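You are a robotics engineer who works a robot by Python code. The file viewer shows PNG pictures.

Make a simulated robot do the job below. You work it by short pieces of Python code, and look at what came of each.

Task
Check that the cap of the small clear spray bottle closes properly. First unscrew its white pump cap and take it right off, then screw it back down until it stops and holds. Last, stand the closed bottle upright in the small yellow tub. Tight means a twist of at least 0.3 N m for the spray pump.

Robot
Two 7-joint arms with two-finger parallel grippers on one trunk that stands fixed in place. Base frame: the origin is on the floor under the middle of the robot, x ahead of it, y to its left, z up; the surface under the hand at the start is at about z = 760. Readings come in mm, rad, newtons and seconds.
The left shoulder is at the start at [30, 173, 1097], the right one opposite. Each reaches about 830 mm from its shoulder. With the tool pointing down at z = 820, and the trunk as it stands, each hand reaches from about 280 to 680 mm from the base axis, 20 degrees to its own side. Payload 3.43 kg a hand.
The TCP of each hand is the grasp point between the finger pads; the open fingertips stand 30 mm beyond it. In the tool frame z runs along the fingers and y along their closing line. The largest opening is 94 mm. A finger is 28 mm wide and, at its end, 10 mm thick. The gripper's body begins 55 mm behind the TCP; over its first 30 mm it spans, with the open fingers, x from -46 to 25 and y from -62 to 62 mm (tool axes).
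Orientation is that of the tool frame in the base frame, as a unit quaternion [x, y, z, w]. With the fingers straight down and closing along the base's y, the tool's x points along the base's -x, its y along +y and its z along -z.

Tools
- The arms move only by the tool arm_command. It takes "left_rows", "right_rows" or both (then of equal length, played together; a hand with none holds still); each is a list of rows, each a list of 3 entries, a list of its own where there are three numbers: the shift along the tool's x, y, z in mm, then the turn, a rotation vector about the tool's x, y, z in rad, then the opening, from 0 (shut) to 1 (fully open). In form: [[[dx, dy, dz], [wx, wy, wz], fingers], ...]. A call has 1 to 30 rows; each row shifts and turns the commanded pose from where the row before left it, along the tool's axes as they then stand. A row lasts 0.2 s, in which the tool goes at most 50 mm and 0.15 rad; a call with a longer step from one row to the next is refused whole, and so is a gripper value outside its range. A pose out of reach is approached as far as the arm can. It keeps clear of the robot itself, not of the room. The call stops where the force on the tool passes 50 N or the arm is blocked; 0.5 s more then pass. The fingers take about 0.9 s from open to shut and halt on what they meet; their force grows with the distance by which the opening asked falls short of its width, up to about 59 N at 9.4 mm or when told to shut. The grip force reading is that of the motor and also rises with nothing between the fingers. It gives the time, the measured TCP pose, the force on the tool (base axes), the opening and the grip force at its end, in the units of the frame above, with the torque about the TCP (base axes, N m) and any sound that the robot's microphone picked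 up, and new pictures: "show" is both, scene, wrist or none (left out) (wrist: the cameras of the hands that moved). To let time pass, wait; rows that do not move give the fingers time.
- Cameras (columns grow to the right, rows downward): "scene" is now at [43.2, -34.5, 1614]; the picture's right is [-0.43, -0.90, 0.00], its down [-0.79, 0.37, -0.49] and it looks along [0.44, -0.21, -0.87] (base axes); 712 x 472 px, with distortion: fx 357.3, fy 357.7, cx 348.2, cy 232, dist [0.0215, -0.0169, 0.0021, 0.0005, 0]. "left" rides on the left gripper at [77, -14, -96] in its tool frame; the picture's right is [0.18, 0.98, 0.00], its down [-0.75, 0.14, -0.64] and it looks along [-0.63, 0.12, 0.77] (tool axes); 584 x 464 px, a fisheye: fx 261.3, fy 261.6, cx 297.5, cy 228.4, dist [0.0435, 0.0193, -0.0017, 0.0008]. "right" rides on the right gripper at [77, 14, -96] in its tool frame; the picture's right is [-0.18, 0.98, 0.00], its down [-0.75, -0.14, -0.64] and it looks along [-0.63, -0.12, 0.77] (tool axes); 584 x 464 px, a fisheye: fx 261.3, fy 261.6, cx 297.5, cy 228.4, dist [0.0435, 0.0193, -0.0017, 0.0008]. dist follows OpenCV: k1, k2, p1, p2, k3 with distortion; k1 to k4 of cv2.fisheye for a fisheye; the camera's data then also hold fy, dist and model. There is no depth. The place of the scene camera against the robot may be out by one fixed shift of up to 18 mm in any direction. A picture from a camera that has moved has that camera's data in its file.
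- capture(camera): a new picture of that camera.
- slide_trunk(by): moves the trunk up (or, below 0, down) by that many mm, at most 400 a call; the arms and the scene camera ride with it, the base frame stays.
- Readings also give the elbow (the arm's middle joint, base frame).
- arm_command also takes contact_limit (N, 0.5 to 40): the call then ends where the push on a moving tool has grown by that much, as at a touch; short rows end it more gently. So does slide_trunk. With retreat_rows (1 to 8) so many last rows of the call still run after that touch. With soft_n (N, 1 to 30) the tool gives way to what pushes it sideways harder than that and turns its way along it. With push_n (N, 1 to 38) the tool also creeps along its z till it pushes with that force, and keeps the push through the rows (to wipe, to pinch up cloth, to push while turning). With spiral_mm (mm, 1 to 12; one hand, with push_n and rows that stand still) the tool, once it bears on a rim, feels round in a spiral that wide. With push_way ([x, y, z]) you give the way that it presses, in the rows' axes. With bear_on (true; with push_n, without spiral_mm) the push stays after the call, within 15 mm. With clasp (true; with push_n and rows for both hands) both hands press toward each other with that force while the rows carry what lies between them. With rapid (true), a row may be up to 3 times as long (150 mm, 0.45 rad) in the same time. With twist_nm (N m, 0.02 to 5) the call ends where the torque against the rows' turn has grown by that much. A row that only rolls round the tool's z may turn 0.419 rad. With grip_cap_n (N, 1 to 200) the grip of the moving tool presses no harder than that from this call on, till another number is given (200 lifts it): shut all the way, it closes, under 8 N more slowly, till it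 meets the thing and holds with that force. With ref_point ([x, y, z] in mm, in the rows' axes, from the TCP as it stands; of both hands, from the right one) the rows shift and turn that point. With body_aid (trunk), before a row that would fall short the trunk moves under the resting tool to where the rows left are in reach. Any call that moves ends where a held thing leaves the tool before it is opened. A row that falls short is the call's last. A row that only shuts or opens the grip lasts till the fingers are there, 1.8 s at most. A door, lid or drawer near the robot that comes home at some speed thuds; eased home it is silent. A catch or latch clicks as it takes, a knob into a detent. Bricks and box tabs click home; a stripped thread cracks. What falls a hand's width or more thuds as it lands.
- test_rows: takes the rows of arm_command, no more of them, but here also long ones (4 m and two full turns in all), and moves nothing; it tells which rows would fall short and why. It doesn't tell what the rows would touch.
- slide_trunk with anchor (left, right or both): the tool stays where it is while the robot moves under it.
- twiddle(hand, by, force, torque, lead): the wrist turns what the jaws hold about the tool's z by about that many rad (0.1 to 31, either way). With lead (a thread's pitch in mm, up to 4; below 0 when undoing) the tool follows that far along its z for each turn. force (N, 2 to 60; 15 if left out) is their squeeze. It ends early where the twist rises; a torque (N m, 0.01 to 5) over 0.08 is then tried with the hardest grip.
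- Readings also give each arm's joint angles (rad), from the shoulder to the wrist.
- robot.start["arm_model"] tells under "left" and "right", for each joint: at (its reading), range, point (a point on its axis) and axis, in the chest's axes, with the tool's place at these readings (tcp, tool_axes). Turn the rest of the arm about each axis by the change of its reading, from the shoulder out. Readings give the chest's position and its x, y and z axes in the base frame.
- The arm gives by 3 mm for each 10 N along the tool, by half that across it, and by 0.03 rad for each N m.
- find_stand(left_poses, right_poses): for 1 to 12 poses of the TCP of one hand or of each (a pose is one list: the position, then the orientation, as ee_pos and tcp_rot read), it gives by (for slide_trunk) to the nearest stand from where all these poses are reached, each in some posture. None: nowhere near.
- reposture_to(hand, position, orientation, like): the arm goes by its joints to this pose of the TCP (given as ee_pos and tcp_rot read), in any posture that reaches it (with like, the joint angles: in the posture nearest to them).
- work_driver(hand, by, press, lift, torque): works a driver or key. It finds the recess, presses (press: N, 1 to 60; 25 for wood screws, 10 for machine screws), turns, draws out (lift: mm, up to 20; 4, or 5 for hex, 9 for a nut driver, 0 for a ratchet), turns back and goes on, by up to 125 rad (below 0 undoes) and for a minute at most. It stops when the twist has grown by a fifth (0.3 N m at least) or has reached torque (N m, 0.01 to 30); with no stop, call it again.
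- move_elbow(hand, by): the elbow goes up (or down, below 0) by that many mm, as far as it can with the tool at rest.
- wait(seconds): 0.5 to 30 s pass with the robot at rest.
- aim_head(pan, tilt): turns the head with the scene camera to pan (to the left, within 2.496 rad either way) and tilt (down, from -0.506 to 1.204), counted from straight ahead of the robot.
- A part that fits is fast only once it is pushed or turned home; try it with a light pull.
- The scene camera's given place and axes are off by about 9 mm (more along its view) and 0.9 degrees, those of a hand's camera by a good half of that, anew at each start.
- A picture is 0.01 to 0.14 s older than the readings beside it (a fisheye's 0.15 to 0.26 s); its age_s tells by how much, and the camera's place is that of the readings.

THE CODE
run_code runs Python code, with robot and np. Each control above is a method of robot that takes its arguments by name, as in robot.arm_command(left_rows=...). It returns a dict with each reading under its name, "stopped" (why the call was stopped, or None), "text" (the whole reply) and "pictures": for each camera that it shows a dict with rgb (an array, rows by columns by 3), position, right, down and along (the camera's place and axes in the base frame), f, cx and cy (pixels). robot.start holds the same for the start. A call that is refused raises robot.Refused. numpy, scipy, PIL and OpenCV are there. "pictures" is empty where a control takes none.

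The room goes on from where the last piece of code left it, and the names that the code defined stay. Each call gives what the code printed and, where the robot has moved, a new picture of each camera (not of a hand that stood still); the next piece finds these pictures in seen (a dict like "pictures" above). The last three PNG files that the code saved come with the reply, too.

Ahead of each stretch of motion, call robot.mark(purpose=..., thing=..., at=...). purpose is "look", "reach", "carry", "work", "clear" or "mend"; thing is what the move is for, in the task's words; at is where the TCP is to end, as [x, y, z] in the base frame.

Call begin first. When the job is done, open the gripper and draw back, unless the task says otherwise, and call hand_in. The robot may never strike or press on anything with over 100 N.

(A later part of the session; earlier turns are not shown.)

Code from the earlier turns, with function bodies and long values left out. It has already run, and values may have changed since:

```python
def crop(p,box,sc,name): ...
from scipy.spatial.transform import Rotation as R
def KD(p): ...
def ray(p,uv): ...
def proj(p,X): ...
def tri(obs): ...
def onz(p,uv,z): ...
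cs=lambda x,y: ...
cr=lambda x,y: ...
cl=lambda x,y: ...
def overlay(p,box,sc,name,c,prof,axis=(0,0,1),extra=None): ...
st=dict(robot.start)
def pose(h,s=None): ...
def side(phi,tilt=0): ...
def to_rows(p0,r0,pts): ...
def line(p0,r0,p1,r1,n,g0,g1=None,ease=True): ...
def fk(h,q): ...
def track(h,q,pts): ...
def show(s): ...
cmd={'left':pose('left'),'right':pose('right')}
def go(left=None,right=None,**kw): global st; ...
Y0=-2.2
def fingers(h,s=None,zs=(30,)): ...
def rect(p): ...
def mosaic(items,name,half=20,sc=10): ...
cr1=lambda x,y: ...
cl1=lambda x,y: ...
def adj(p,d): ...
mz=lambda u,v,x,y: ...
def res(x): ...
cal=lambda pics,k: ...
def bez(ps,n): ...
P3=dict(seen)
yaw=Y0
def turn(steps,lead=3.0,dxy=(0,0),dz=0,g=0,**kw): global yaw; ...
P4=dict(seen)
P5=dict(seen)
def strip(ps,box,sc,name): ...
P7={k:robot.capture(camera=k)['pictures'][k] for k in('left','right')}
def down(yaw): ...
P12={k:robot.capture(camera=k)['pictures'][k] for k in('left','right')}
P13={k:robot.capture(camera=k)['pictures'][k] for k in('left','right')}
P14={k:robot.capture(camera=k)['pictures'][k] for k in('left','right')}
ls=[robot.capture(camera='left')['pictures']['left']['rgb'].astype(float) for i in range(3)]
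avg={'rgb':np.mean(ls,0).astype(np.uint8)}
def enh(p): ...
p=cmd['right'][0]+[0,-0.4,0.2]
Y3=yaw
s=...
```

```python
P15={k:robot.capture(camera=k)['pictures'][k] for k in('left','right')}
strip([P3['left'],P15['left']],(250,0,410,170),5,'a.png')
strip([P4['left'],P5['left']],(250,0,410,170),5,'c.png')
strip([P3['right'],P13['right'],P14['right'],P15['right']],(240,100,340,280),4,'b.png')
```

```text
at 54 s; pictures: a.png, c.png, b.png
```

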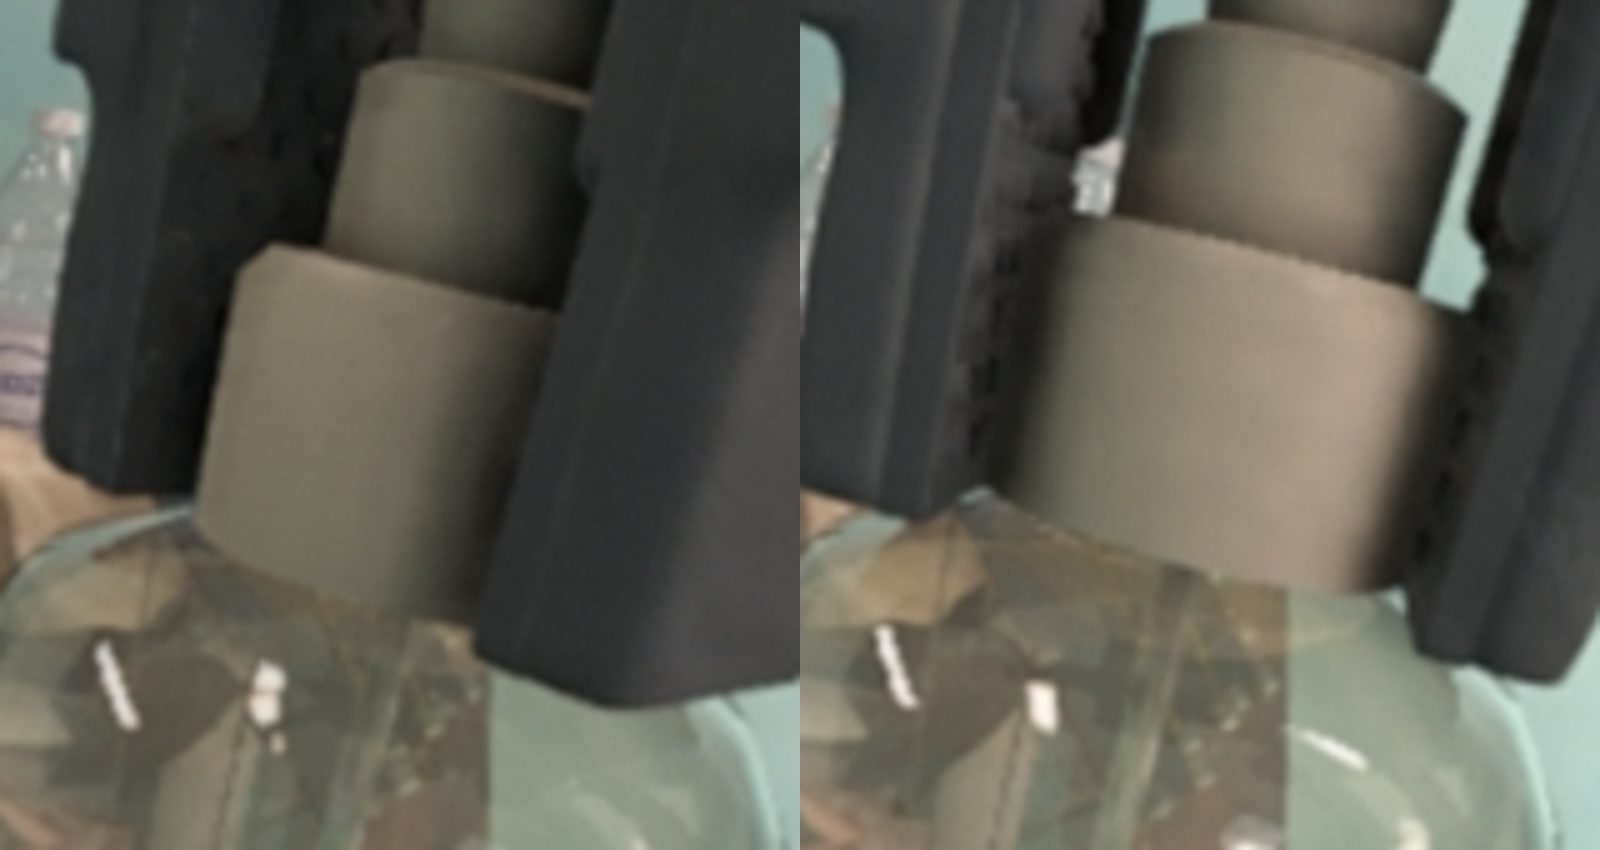

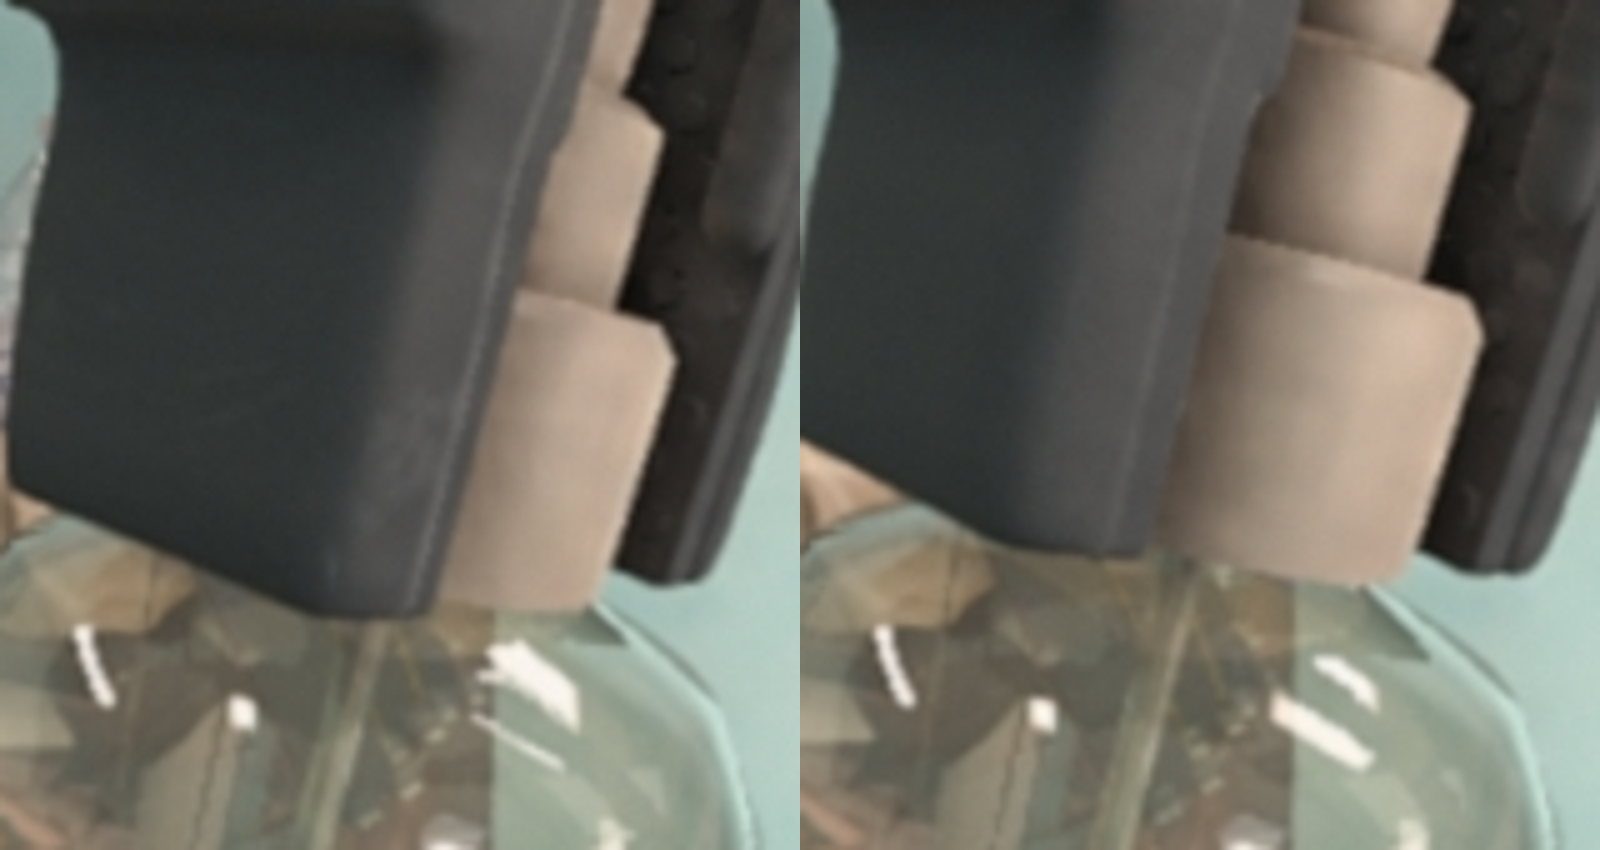

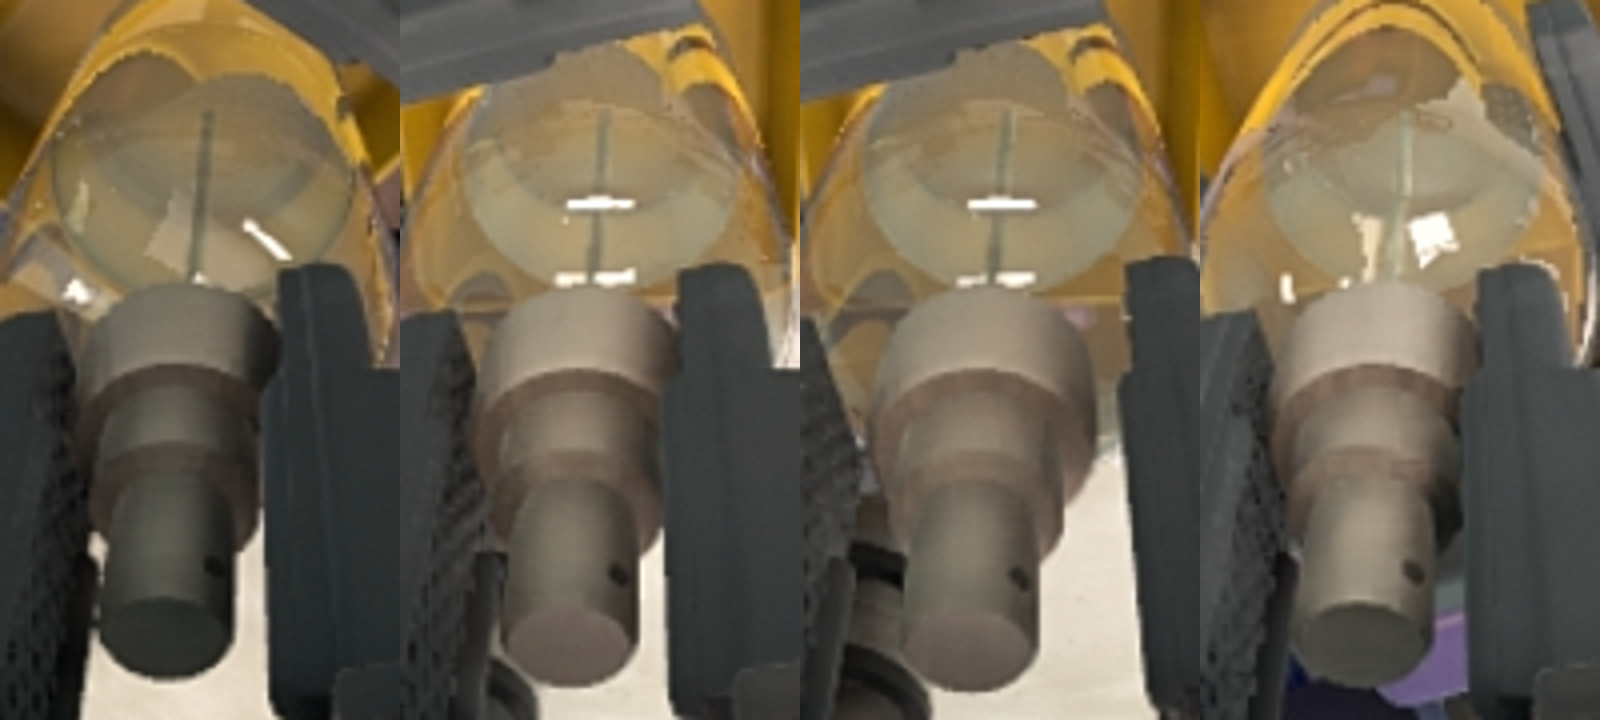

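```python
s=turn([-.02,-.03,-.03,-.04,-.05,-.06,-.07,-.08,-.08,-.08,-.06],lead=3.9,dz=0.0,twist_nm=0.3)
print(s['text']);show(st);print(yaw-Y3,cmd['right'][0])
P16={k:robot.capture(camera=k)['pictures'][k] for k in('left','right')}
strip([P15['left'],P16['left']],(250,0,410,170),5,'a.png')
```

```text
clock: 56.8
left_ee_pos: [395.2, -120.7, 923.8]
left_tcp_rot: [0.539, -0.457, 0.539, 0.459]
left_force: [0.3, -1.0, 0.5]
left_moment: [0.04, -0.01, 0.09]
left_grip_width: 69.4
left_grip_force: 46.6
left_joint angles: [0.415, 1.26, 0.522, 2.04, 1.602, 0.731, -0.182]
left_elbow: [322.4, 300.8, 1124.3]
right_ee_pos: [395.8, -123.1, 1009.0]
right_tcp_rot: [-0.535, 0.845, -0.003, -0.002]
right_force: [0.6, 0.4, 0.6]
right_moment: [0.0, 0.0, -0.07]
right_grip_width: 29.5
right_grip_force: 46.1
right_joint angles: [-0.269, 0.368, -0.035, 2.035, -0.445, 0.876, -0.583]
right_elbow: [173.9, -236.7, 1381.3]
right joints allow a turn about the tool's z of: [5.061, -2.618]
trunk travel left (down, up): [-214.0, 196.0]
chest position: [-1.0, 0.0, 1097.1]
chest axes: [[1.0, 0.0, -0.0002], [0.0, 1.0, 0.0], [0.0002, 0.0, 1.0]]
head pan, tilt: [-0.44, 1.059]
stopped in row 10 (right hand): the torque grew by the amount asked; the commanded pose is now the measured one
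stopped: stopped in row 10 (right hand): the torque grew by the amount asked; the commanded pose is now the measured one
left [ 395.2 -120.7  923.8] z [ 0.161 -0.987  0.002] x [0.002 0.002 1.   ] F [0.3, -1.0, 0.5] M [0.04, -0.01, 0.09] w 69.4 g 46.6 q [0.415, 1.26, 0.522, 2.04, 1.602, 0.731, -0.182]
right [ 395.8 -123.1 1009. ] z [-0.    -0.007 -1.   ] x [-0.428 -0.904  0.007] F [0.6, 0.4, 0.6] M [0.0, 0.0, -0.07] w 29.5 g 46.1 q [-0.269, 0.368, -0.035, 2.035, -0.445, 0.876, -0.583]
-2.1711885377940527 [ 395.8 -123.1 1009. ]
at 58 s; pictures: scene, right, left, a.png
```

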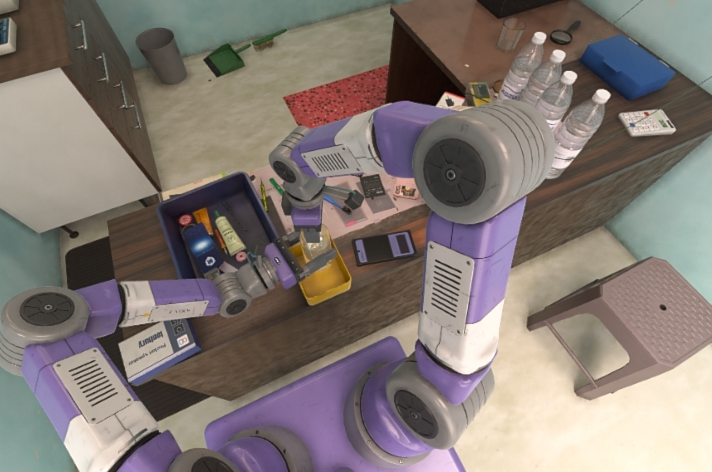

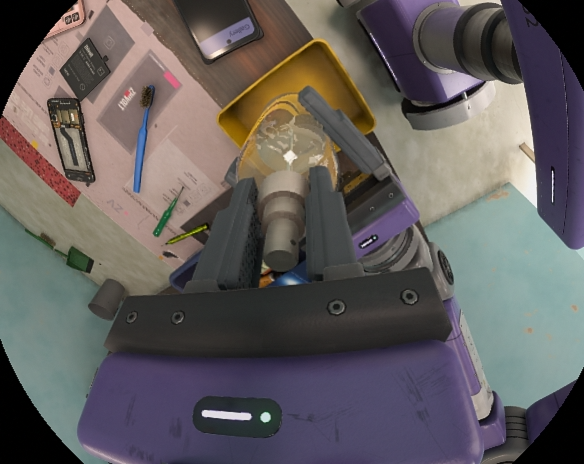

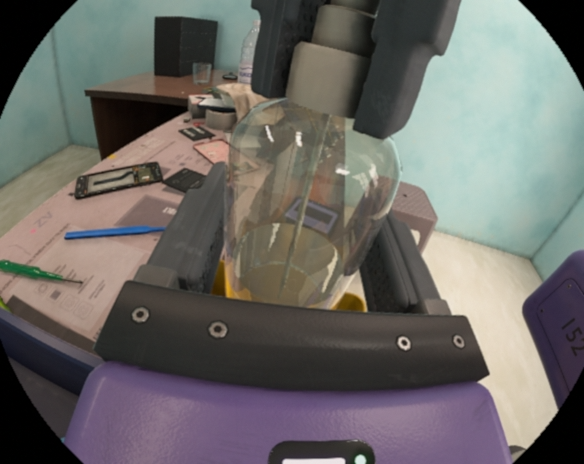

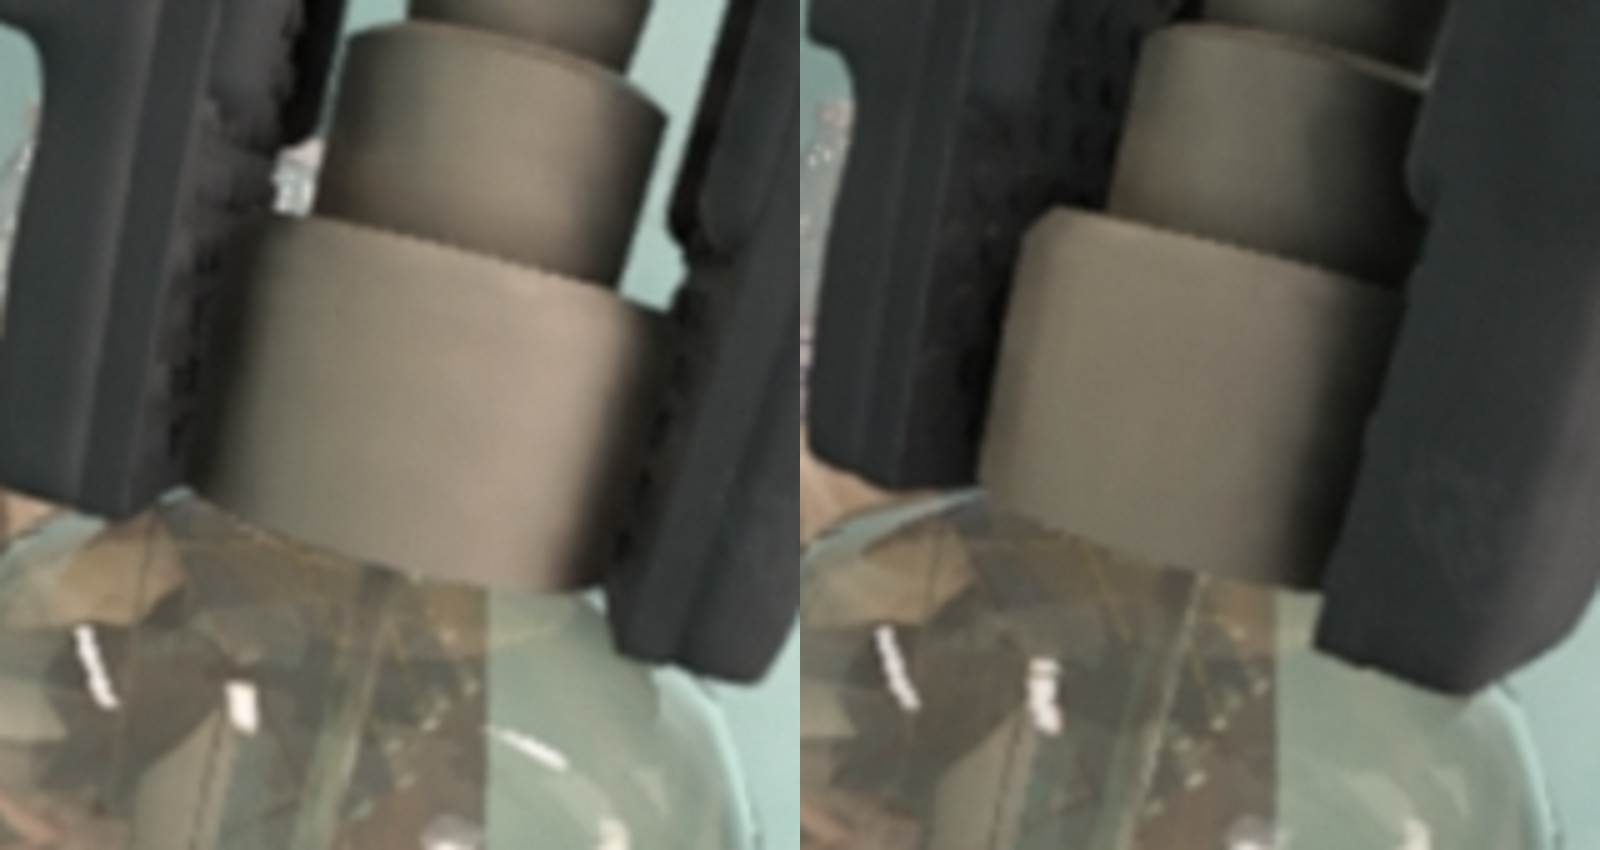

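```python
p=cmd['right'][0].copy();rr=cmd['right'][1];p2=p+[0,0,4.2]
robot.mark(purpose='mend',thing='grip the white pump cap higher, clear of the shoulder',at=p2.tolist())
s=go(right=[(p,rr,0.40),(p+[0,0,2.5],down(yaw),0.40),(p2,down(yaw),0.40),(p2,down(yaw),0)]);show(st)
P17={k:robot.capture(camera=k)['pictures'][k] for k in('left','right')}
strip([P16['left'],P17['left']],(250,0,410,170),5,'a.png')
```

```text
stopped: None
left [ 395.3 -120.8  923.7] z [ 0.159 -0.987  0.004] x [0.002 0.004 1.   ] F [-0.1, -0.2, -0.6] M [0.0, -0.01, 0.0] w 69.4 g 46.7 q [0.415, 1.26, 0.52, 2.039, 1.597, 0.733, -0.176]
right [ 395.  -124.1 1013.9] z [ 0.002 -0.011 -1.   ] x [-0.429 -0.903  0.009] F [0.5, 0.3, -0.4] M [0.02, 0.04, -0.01] w 29.5 g 46.0 q [-0.271, 0.36, -0.031, 2.032, -0.443, 0.888, -0.585]
at 62 s; pictures: scene, right, left, a.png
```

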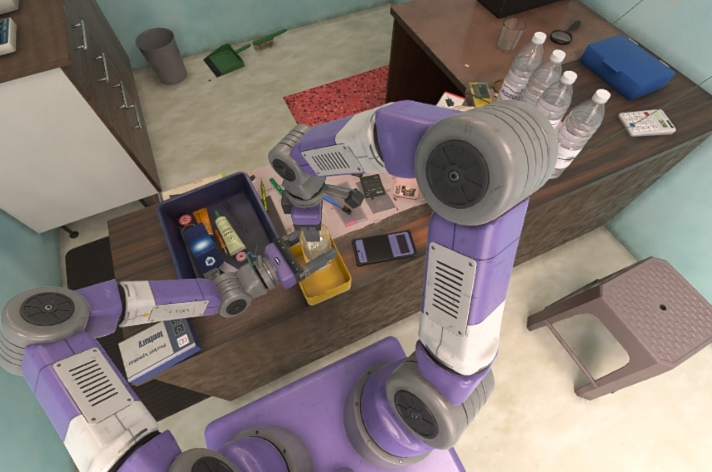

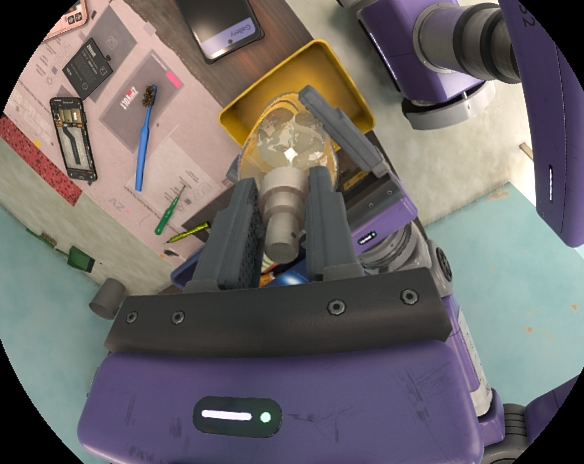

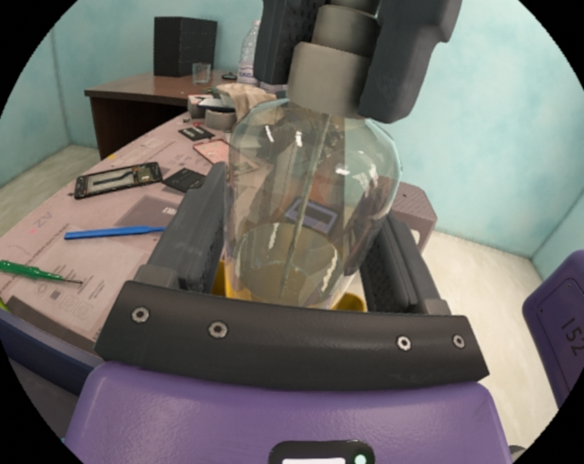

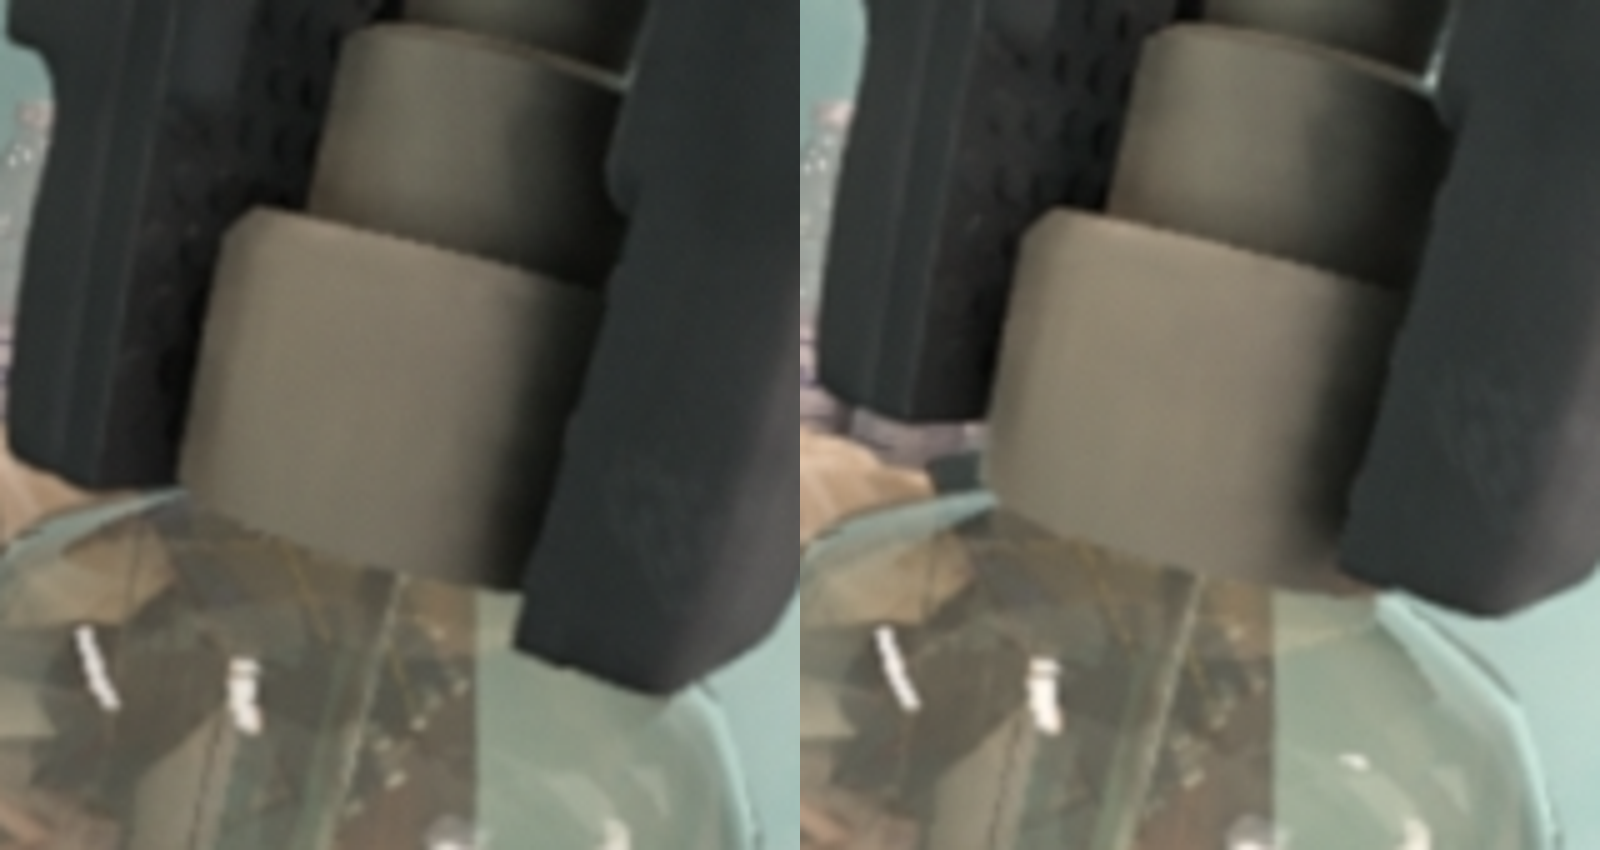

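```python
robot.mark(purpose='work',thing='screw the white pump cap down until it stops',at=(p2+[0,0,-2]).tolist())
s=turn([-.02,-.03,-.04,-.06,-.08,-.12]+[-.2]*9+[-.15,-.1]+[-.07]*13,lead=3.9,twist_nm=0.25)
print(s['text']);show(st);print(yaw-Y3,cmd['right'][0])
P18={k:robot.capture(camera=k)['pictures'][k] for k in('left','right')}
strip([P17['left'],P18['left']],(250,0,410,170),5,'a.png')
```

```text
clock: 67.2
left_ee_pos: [394.5, -120.8, 923.0]
left_tcp_rot: [0.537, -0.456, 0.54, 0.461]
left_force: [-0.9, -0.6, 0.7]
left_moment: [0.02, -0.02, 0.25]
left_grip_width: 69.4
left_grip_force: 46.3
left_joint angles: [0.415, 1.264, 0.52, 2.037, 1.592, 0.737, -0.173]
left_elbow: [327.7, 302.5, 1122.9]
right_ee_pos: [393.9, -124.2, 1013.1]
right_tcp_rot: [0.687, 0.726, -0.002, 0.003]
right_force: [0.3, 0.4, -0.2]
right_moment: [0.0, -0.04, -0.27]
right_grip_width: 29.5
right_grip_force: 46.2
right_joint angles: [-0.702, 0.41, -0.553, 2.035, -0.19, 0.824, 1.831]
right_elbow: [161.6, -186.9, 1393.4]
right joints allow a turn about the tool's z of: [2.443, -5.236]
trunk travel left (down, up): [-214.0, 196.0]
chest position: [-1.2, 0.0, 1097.1]
chest axes: [[1.0, 0.0, 0.0], [0.0, 1.0, 0.0], [0.0, 0.0, 1.0]]
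head pan, tilt: [-0.44, 1.059]
stopped in row 22 (right hand): the torque grew by the amount asked; the commanded pose is now the measured one
stopped: stopped in row 22 (right hand): the torque grew by the amount asked; the commanded pose is now the measured one
left [ 394.5 -120.8  923. ] z [ 0.159 -0.987  0.008] x [0.001 0.008 1.   ] F [-0.9, -0.6, 0.7] M [0.02, -0.02, 0.25] w 69.4 g 46.3 q [0.415, 1.264, 0.52, 2.037, 1.592, 0.737, -0.173]
right [ 393.9 -124.2 1013.1] z [ 0.002 -0.007 -1.   ] x [-0.055  0.998 -0.007] F [0.3, 0.4, -0.2] M [0.0, -0.04, -0.27] w 29.5 g 46.2 q [-0.702, 0.41, -0.553, 2.035, -0.19, 0.824, 1.831]
-4.815564804785193 [ 393.9 -124.2 1013.1]
at 68 s; pictures: scene, right, left, a.png
```

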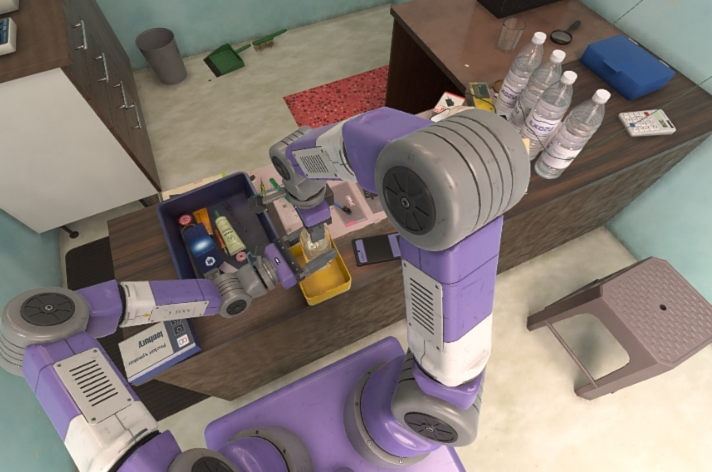

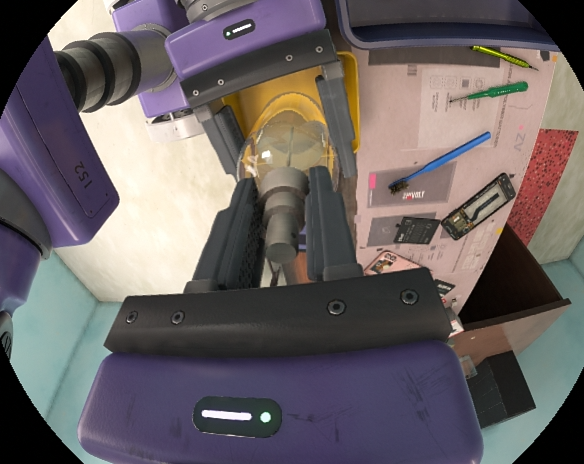

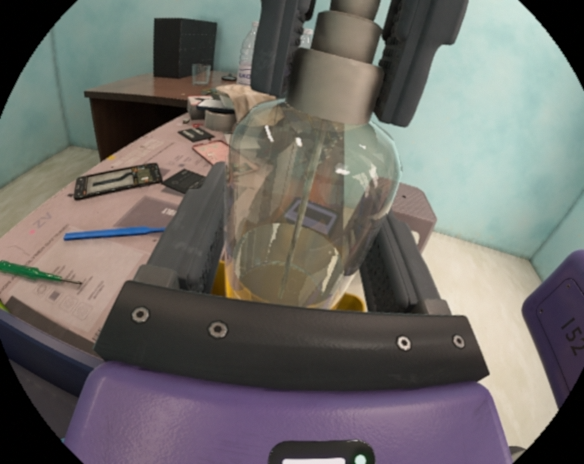

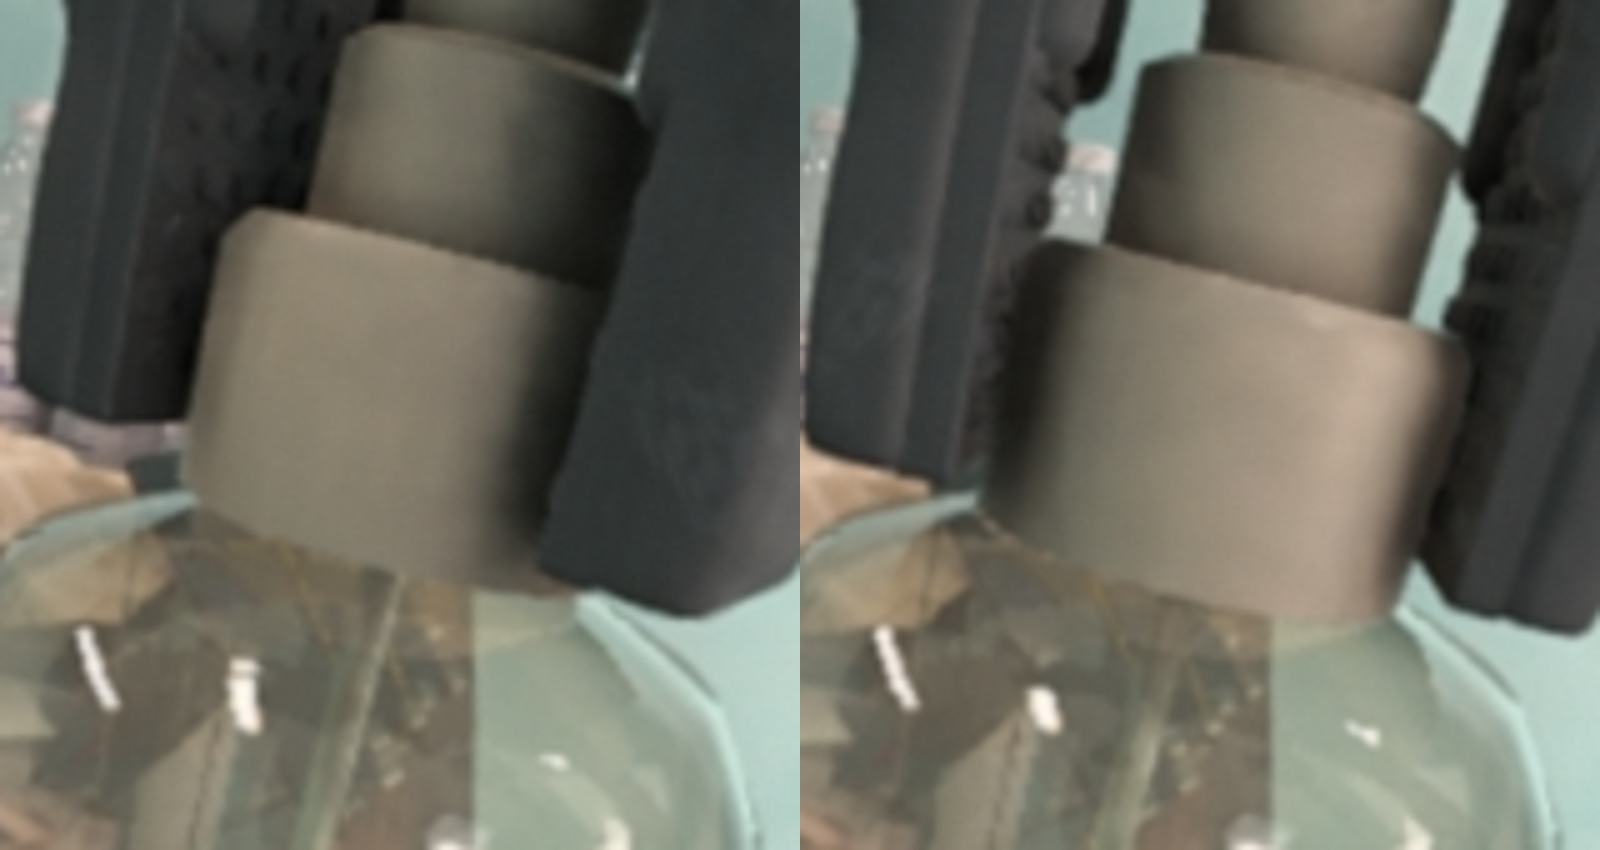

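```python
robot.mark(purpose='work',thing='tighten the white pump cap',at=cmd['right'][0].tolist())
def roll(a):
    global yaw
    p,r=cmd['right'];yaw-=a
    return go(right=[(p,r*R.from_rotvec([0,0,a/2]),0),(p,r*R.from_rotvec([0,0,a]),0)])
tw=lambda:(st['right_moment'][2]-st['left_moment'][2])/2
for i in range(7):
    a=float(np.clip((0.55-tw())*0.065,0.014,0.05))
    s=roll(a);print(round(a,3),st['right_moment'],st['left_moment'],st['right_force'],st['right_grip_width'],st['left_grip_width'],s['stopped'],[l for l in s['text'].split('\n') if 'sound' in l or 'hear' in l or 'crack' in l])
    if tw()>=0.47 or s['stopped']: break
print(s['text'])
```

```text
0.05 [0.03, -0.05, 0.33] [-0.03, 0.08, -0.3] [-0.3, -0.4, 0.4] 29.5 69.4 None []
0.015 [-0.02, 0.01, 0.3] [-0.03, 0.02, -0.31] [0.4, 0.0, 0.2] 29.5 69.4 None []
0.016 [-0.06, -0.02, 0.35] [-0.06, 0.1, -0.37] [-0.5, -1.3, -0.6] 29.5 69.4 None []
0.014 [-0.01, 0.01, 0.34] [-0.08, 0.1, -0.39] [-1.3, -0.8, 0.1] 29.5 69.4 None []
0.014 [0.0, -0.01, 0.38] [-0.12, 0.11, -0.38] [-1.4, -1.0, 1.5] 29.5 69.4 None []
0.014 [-0.01, -0.01, 0.42] [-0.08, 0.0, -0.42] [0.2, -2.1, 0.3] 29.5 69.4 None []
0.014 [0.02, 0.02, 0.42] [-0.04, 0.05, -0.41] [-1.4, -0.2, 0.5] 29.5 69.4 None []
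clock: 74.9
left_ee_pos: [393.5, -120.7, 923.0]
left_tcp_rot: [0.532, -0.461, 0.534, 0.468]
left_force: [1.1, 0.2, -0.5]
left_moment: [-0.04, 0.05, -0.41]
left_grip_width: 69.4
left_grip_force: 46.0
left_joint angles: [0.408, 1.26, 0.513, 2.023, 1.555, 0.742, -0.129]
left_elbow: [327.0, 301.8, 1124.5]
right_ee_pos: [393.8, -124.5, 1012.9]
right_tcp_rot: [0.729, 0.685, -0.002, 0.003]
right_force: [-1.4, -0.2, 0.5]
right_moment: [0.02, 0.02, 0.42]
right_grip_width: 29.5
right_grip_force: 46.4
right_joint angles: [-0.724, 0.417, -0.579, 2.033, -0.175, 0.826, 1.932]
right_elbow: [161.8, -186.7, 1396.0]
right joints allow a turn about the tool's z of: [2.269, -5.411]
trunk travel left (down, up): [-214.0, 196.0]
chest position: [-1.1, 0.0, 1097.1]
chest axes: [[1.0, 0.0, -0.0001], [0.0, 1.0, 0.0], [0.0001, 0.0, 1.0]]
head pan, tilt: [-0.44, 1.059]
at 75 s; pictures: scene, right, left
```

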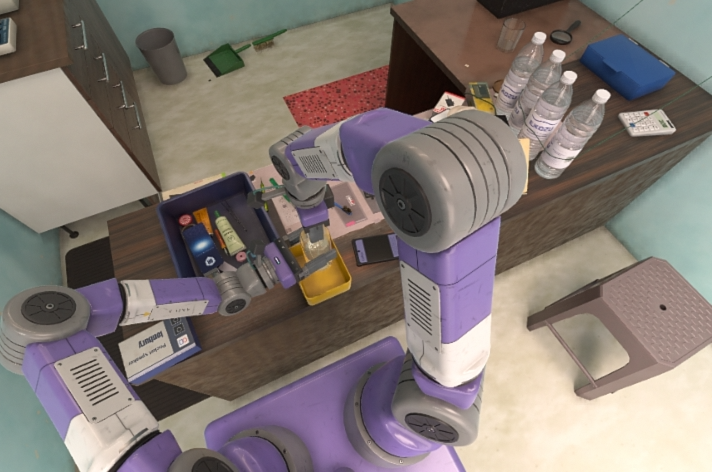

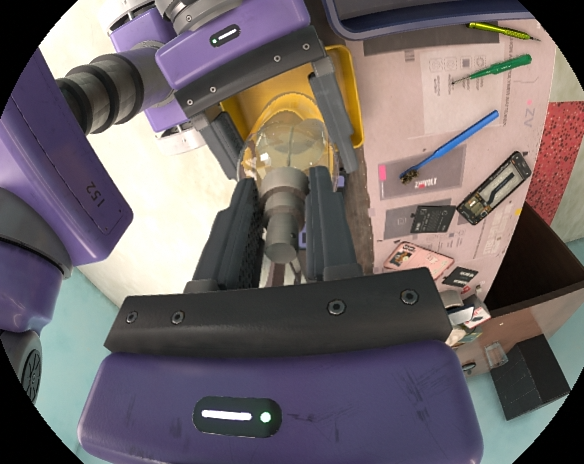

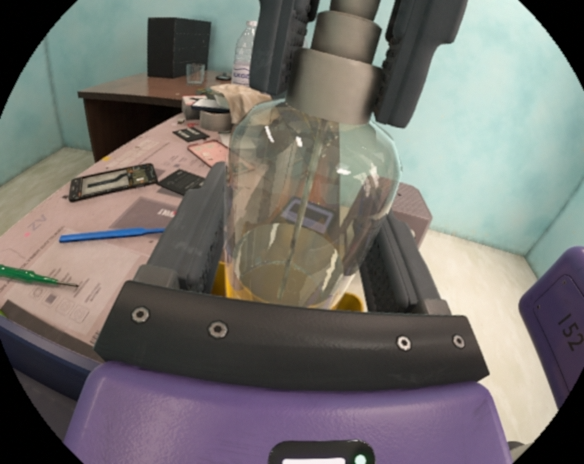

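```python
p,r=cmd['right'];a=0.07;yaw-=a;r2=r*R.from_rotvec([0,0,a])
s=go(right=[(p,r*R.from_rotvec([0,0,a/2]),0)]+[(p,r2,0)]*3);print(s['text']);print(tw())
P19={k:robot.capture(camera=k)['pictures'][k] for k in('left','right')}
strip([P18['left'],P19['left']],(250,0,410,170),5,'a.png')
strip([P17['right'],P18['right'],P19['right']],(240,100,340,280),5,'b.png')
```

```text
clock: 80.6
left_ee_pos: [393.2, -120.5, 923.1]
left_tcp_rot: [0.532, -0.461, 0.533, 0.469]
left_force: [1.0, 1.6, -0.8]
left_mean force: [1.55, 1.38, -0.19]
left_moment: [-0.07, 0.17, -0.5]
left_grip_width: 69.4
left_grip_force: 46.3
left_joint angles: [0.407, 1.26, 0.513, 2.021, 1.548, 0.744, -0.12]
left_elbow: [327.0, 301.8, 1124.5]
right_ee_pos: [393.7, -124.1, 1012.9]
right_tcp_rot: [0.751, 0.66, -0.003, 0.004]
right_force: [-1.8, -0.5, -0.2]
right_mean force: [-1.62, -1.55, -0.14]
right_moment: [-0.03, -0.01, 0.52]
right_grip_width: 29.5
right_grip_force: 45.5
right_joint angles: [-0.738, 0.422, -0.597, 2.032, -0.166, 0.827, 1.991]
right_elbow: [160.2, -184.7, 1392.7]
right joints allow a turn about the tool's z of: [2.094, -5.934]
trunk travel left (down, up): [-214.0, 196.0]
chest position: [-1.1, 0.0, 1097.1]
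chest axes: [[1.0, 0.0, -0.0001], [0.0, 1.0, 0.0001], [0.0001, -0.0001, 1.0]]
head pan, tilt: [-0.44, 1.059]
0.51
at 82 s; pictures: scene, right, left, a.png, b.png
```

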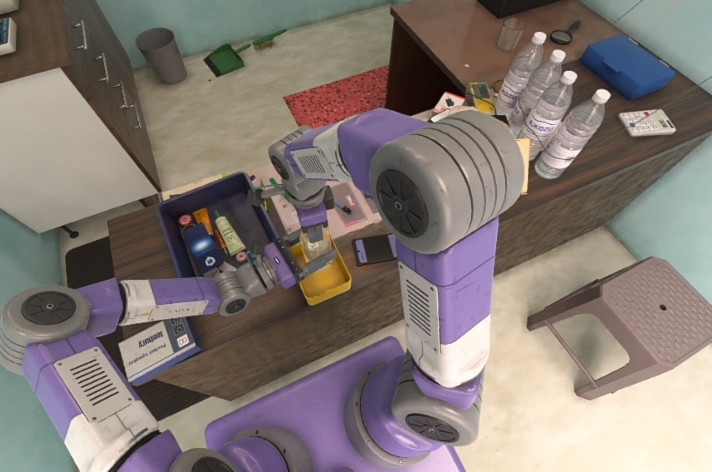

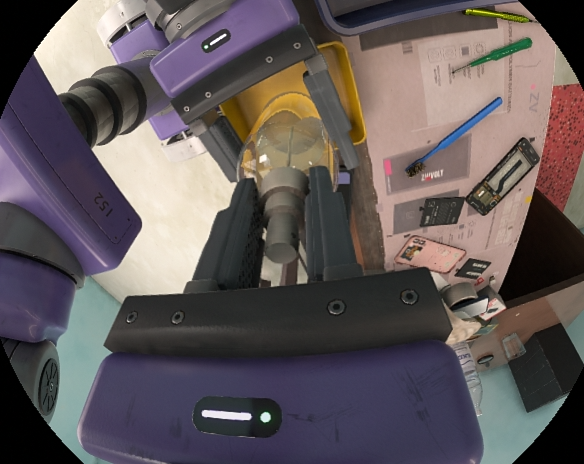

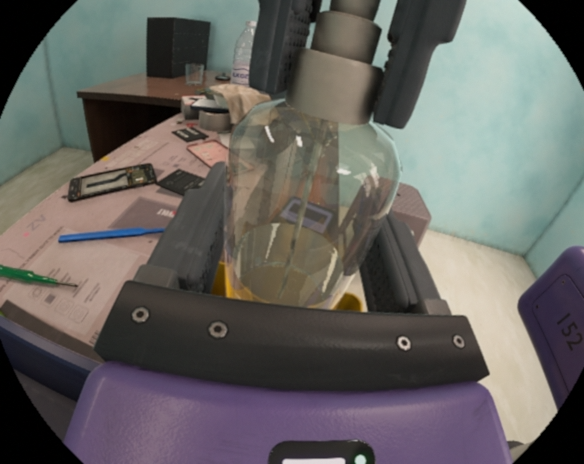

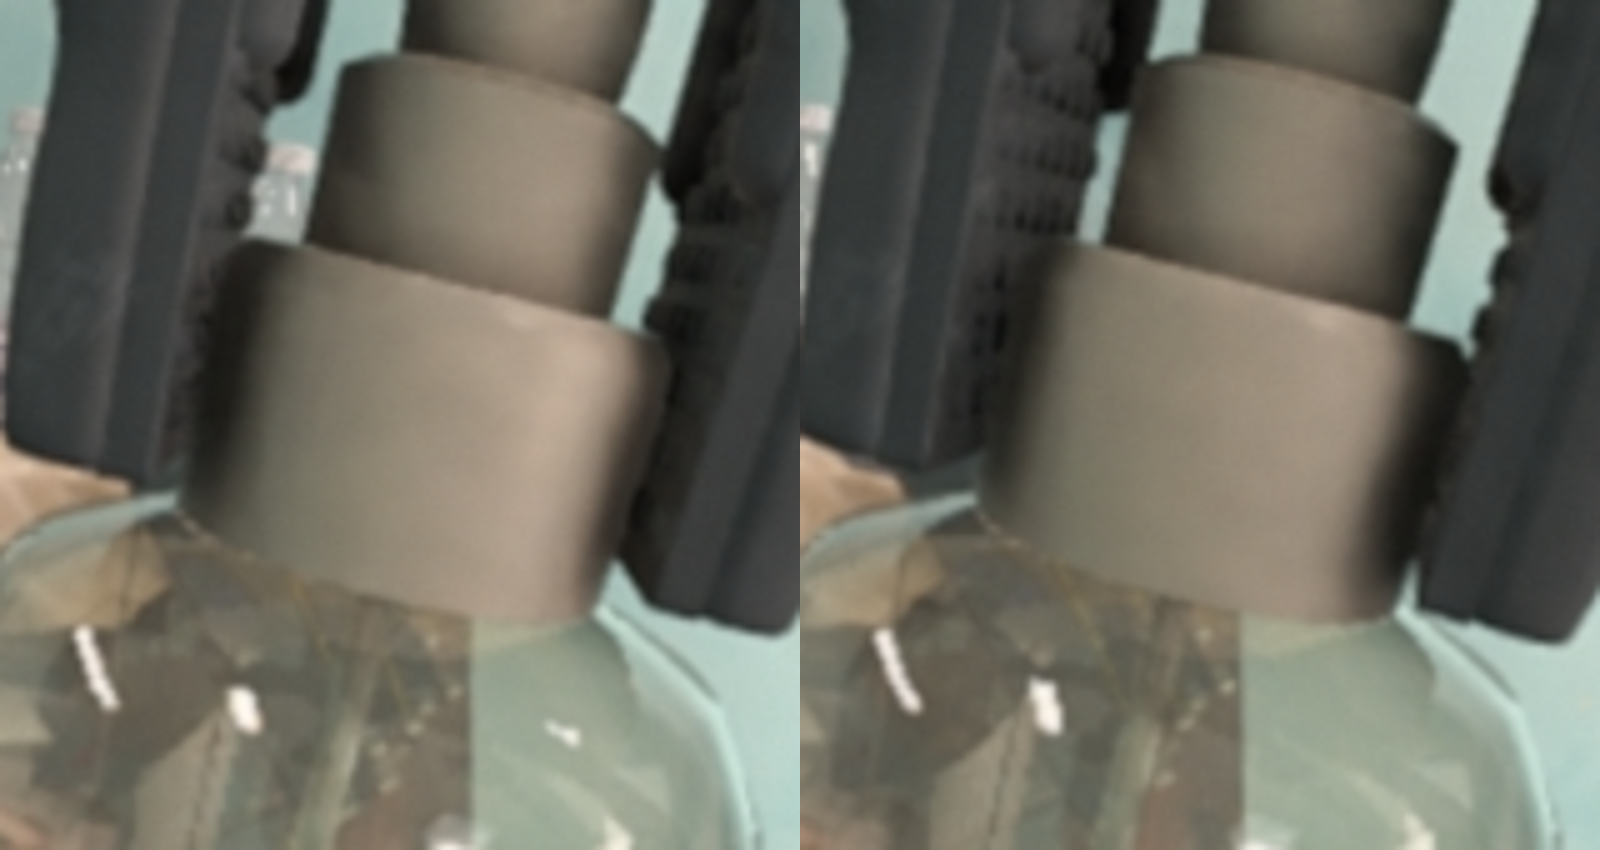

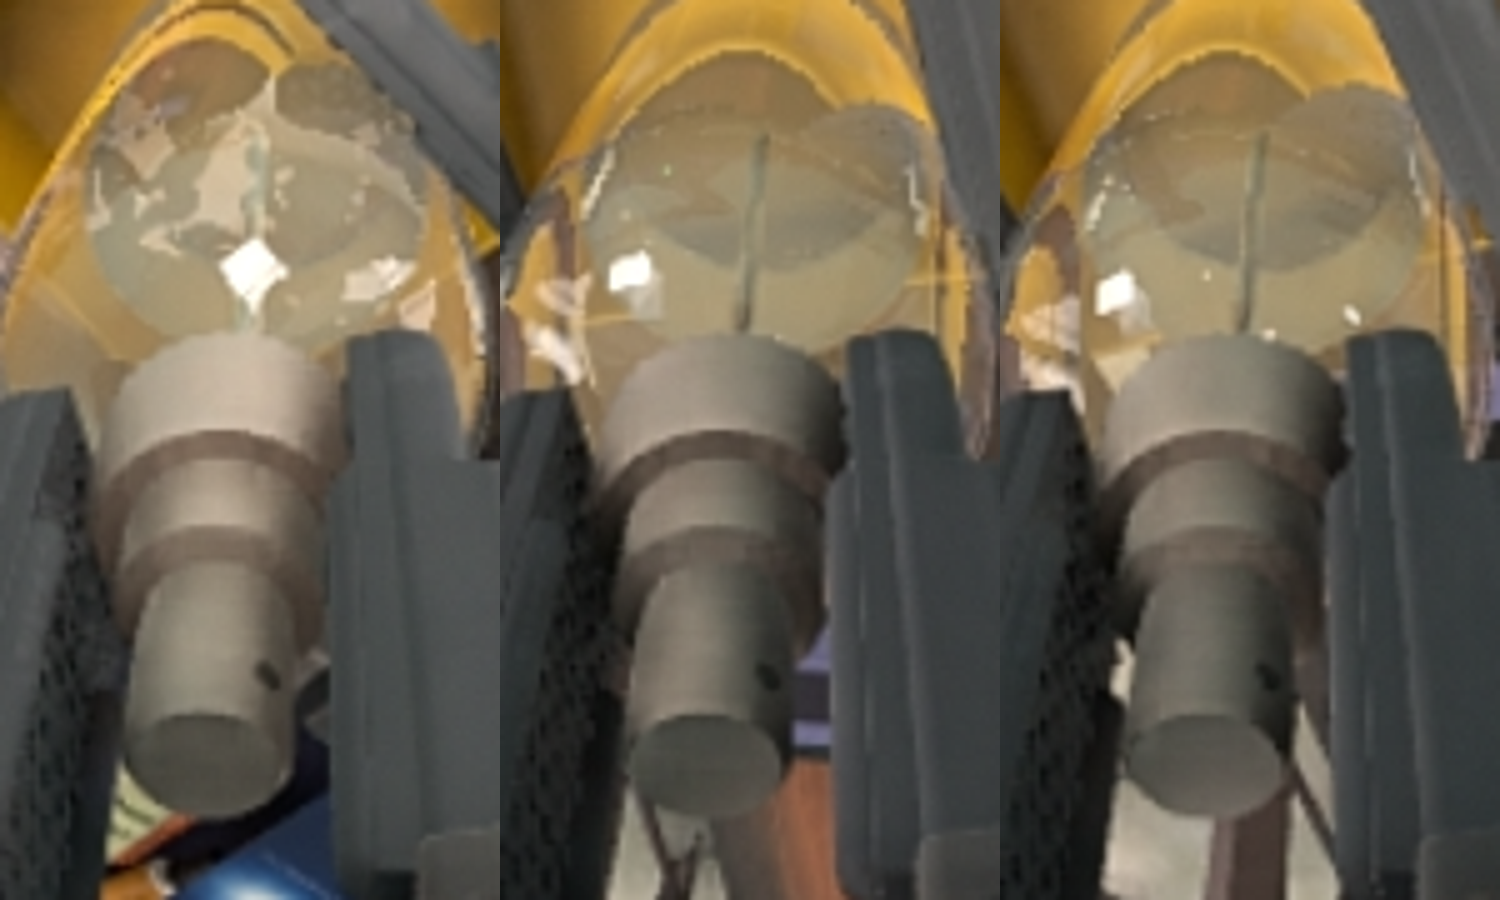

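```python
cmd['left']=pose('left');pl,rl=cmd['left'];W2=pl-130*rl.apply([0,0,1])+[0,0,15]
robot.mark(purpose='clear',thing='body of the small clear spray bottle',at=W2.tolist())
s=go(left=[(pl,rl,1)]+line(pl,rl,W2,rl,7,1));show(st)
assert not s['stopped'] and st['right_grip_width']>27
TILT=R.identity()
D=np.array([396,-119.5,946.])
robot.mark(purpose='carry',thing='closed spray bottle into the small yellow tub',at=[396,-119.5,933])
s=go(right=line(*cmd['right'],D,down(yaw),7,0));show(st)
if not s['stopped']:
    s=go(right=line(*cmd['right'],D-[0,0,21],down(yaw),12,0,ease=False),contact_limit=4);show(st);print(s['text'])
```

```text
stopped: None
left [373.3   9.2 937.9] z [ 0.15  -0.989  0.01 ] x [0.005 0.01  1.   ] F [-0.2, -0.9, -0.5] M [0.0, 0.01, -0.02] w 93.9 g 0.0 q [0.634, 1.005, 0.377, 2.168, 1.262, 0.93, 0.054]
right [ 395.  -122.7 1012. ] z [-0.001 -0.011 -1.   ] x [ 0.141  0.99  -0.011] F [-0.5, 0.1, 0.4] M [0.0, 0.01, -0.03] w 29.5 g 45.7 q [-0.738, 0.426, -0.599, 2.032, -0.162, 0.826, 2.004]
stopped: None
left [373.4   9.2 937.9] z [ 0.154 -0.988  0.01 ] x [0.005 0.01  1.   ] F [0.0, 0.4, -0.1] M [0.08, 0.01, 0.0] w 93.9 g 0.0 q [0.634, 1.005, 0.377, 2.168, 1.262, 0.932, 0.054]
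right [ 397.1 -118.4  943.9] z [ 0.001 -0.002 -1.   ] x [ 0.144  0.99  -0.001] F [-0.9, -0.4, 0.6] M [-0.02, 0.0, -0.03] w 29.5 g 45.6 q [-0.644, 0.574, -0.553, 2.086, -0.101, 0.611, 1.957]
stopped: stopped in row 7 (right hand): the force on the tool changed by as much as was asked; the commanded pose now lies on the row's line, as far along as the tool got
left [373.2   9.2 937.9] z [ 0.154 -0.988  0.01 ] x [0.005 0.01  1.   ] F [0.1, 0.3, -0.5] M [-0.01, 0.0, 0.01] w 93.9 g 0.2 q [0.634, 1.005, 0.377, 2.168, 1.262, 0.932, 0.054]
right [ 396.1 -119.   936.5] z [ 0.  0. -1.] x [0.142 0.99  0.   ] F [-0.6, 0.0, 1.4] M [0.04, 0.04, -0.03] w 29.5 g 45.4 q [-0.632, 0.592, -0.546, 2.091, -0.094, 0.588, 1.95]
clock: 89.6
left_ee_pos: [373.2, 9.2, 937.9]
left_tcp_rot: [0.536, -0.456, 0.538, 0.464]
left_force: [0.1, 0.3, -0.5]
left_moment: [-0.01, 0.0, 0.01]
left_grip_width: 93.9
left_grip_force: 0.2
left_joint angles: [0.634, 1.005, 0.377, 2.168, 1.262, 0.932, 0.054]
left_elbow: [271.2, 375.7, 1178.8]
right_ee_pos: [396.1, -119.0, 936.5]
right_tcp_rot: [0.756, 0.655, 0.0, 0.0]
right_force: [-0.6, 0.0, 1.4]
right_moment: [0.04, 0.04, -0.03]
right_grip_width: 29.5
right_grip_force: 45.4
right_joint angles: [-0.632, 0.592, -0.546, 2.091, -0.094, 0.588, 1.95]
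right_elbow: [205.6, -160.4, 1369.4]
right joints allow a turn about the tool's z of: [2.094, -5.76]
trunk travel left (down, up): [-214.0, 196.0]
chest position: [-1.3, 0.0, 1097.1]
chest axes: [[1.0, 0.0, 0.0001], [0.0, 1.0, 0.0], [-0.0001, 0.0, 1.0]]
head pan, tilt: [-0.44, 1.059]
stopped in row 7 (right hand): the force on the tool changed by as much as was asked; the commanded pose now lies on the row's line, as far along as the tool got
at 90 s; pictures: scene, right, left
```

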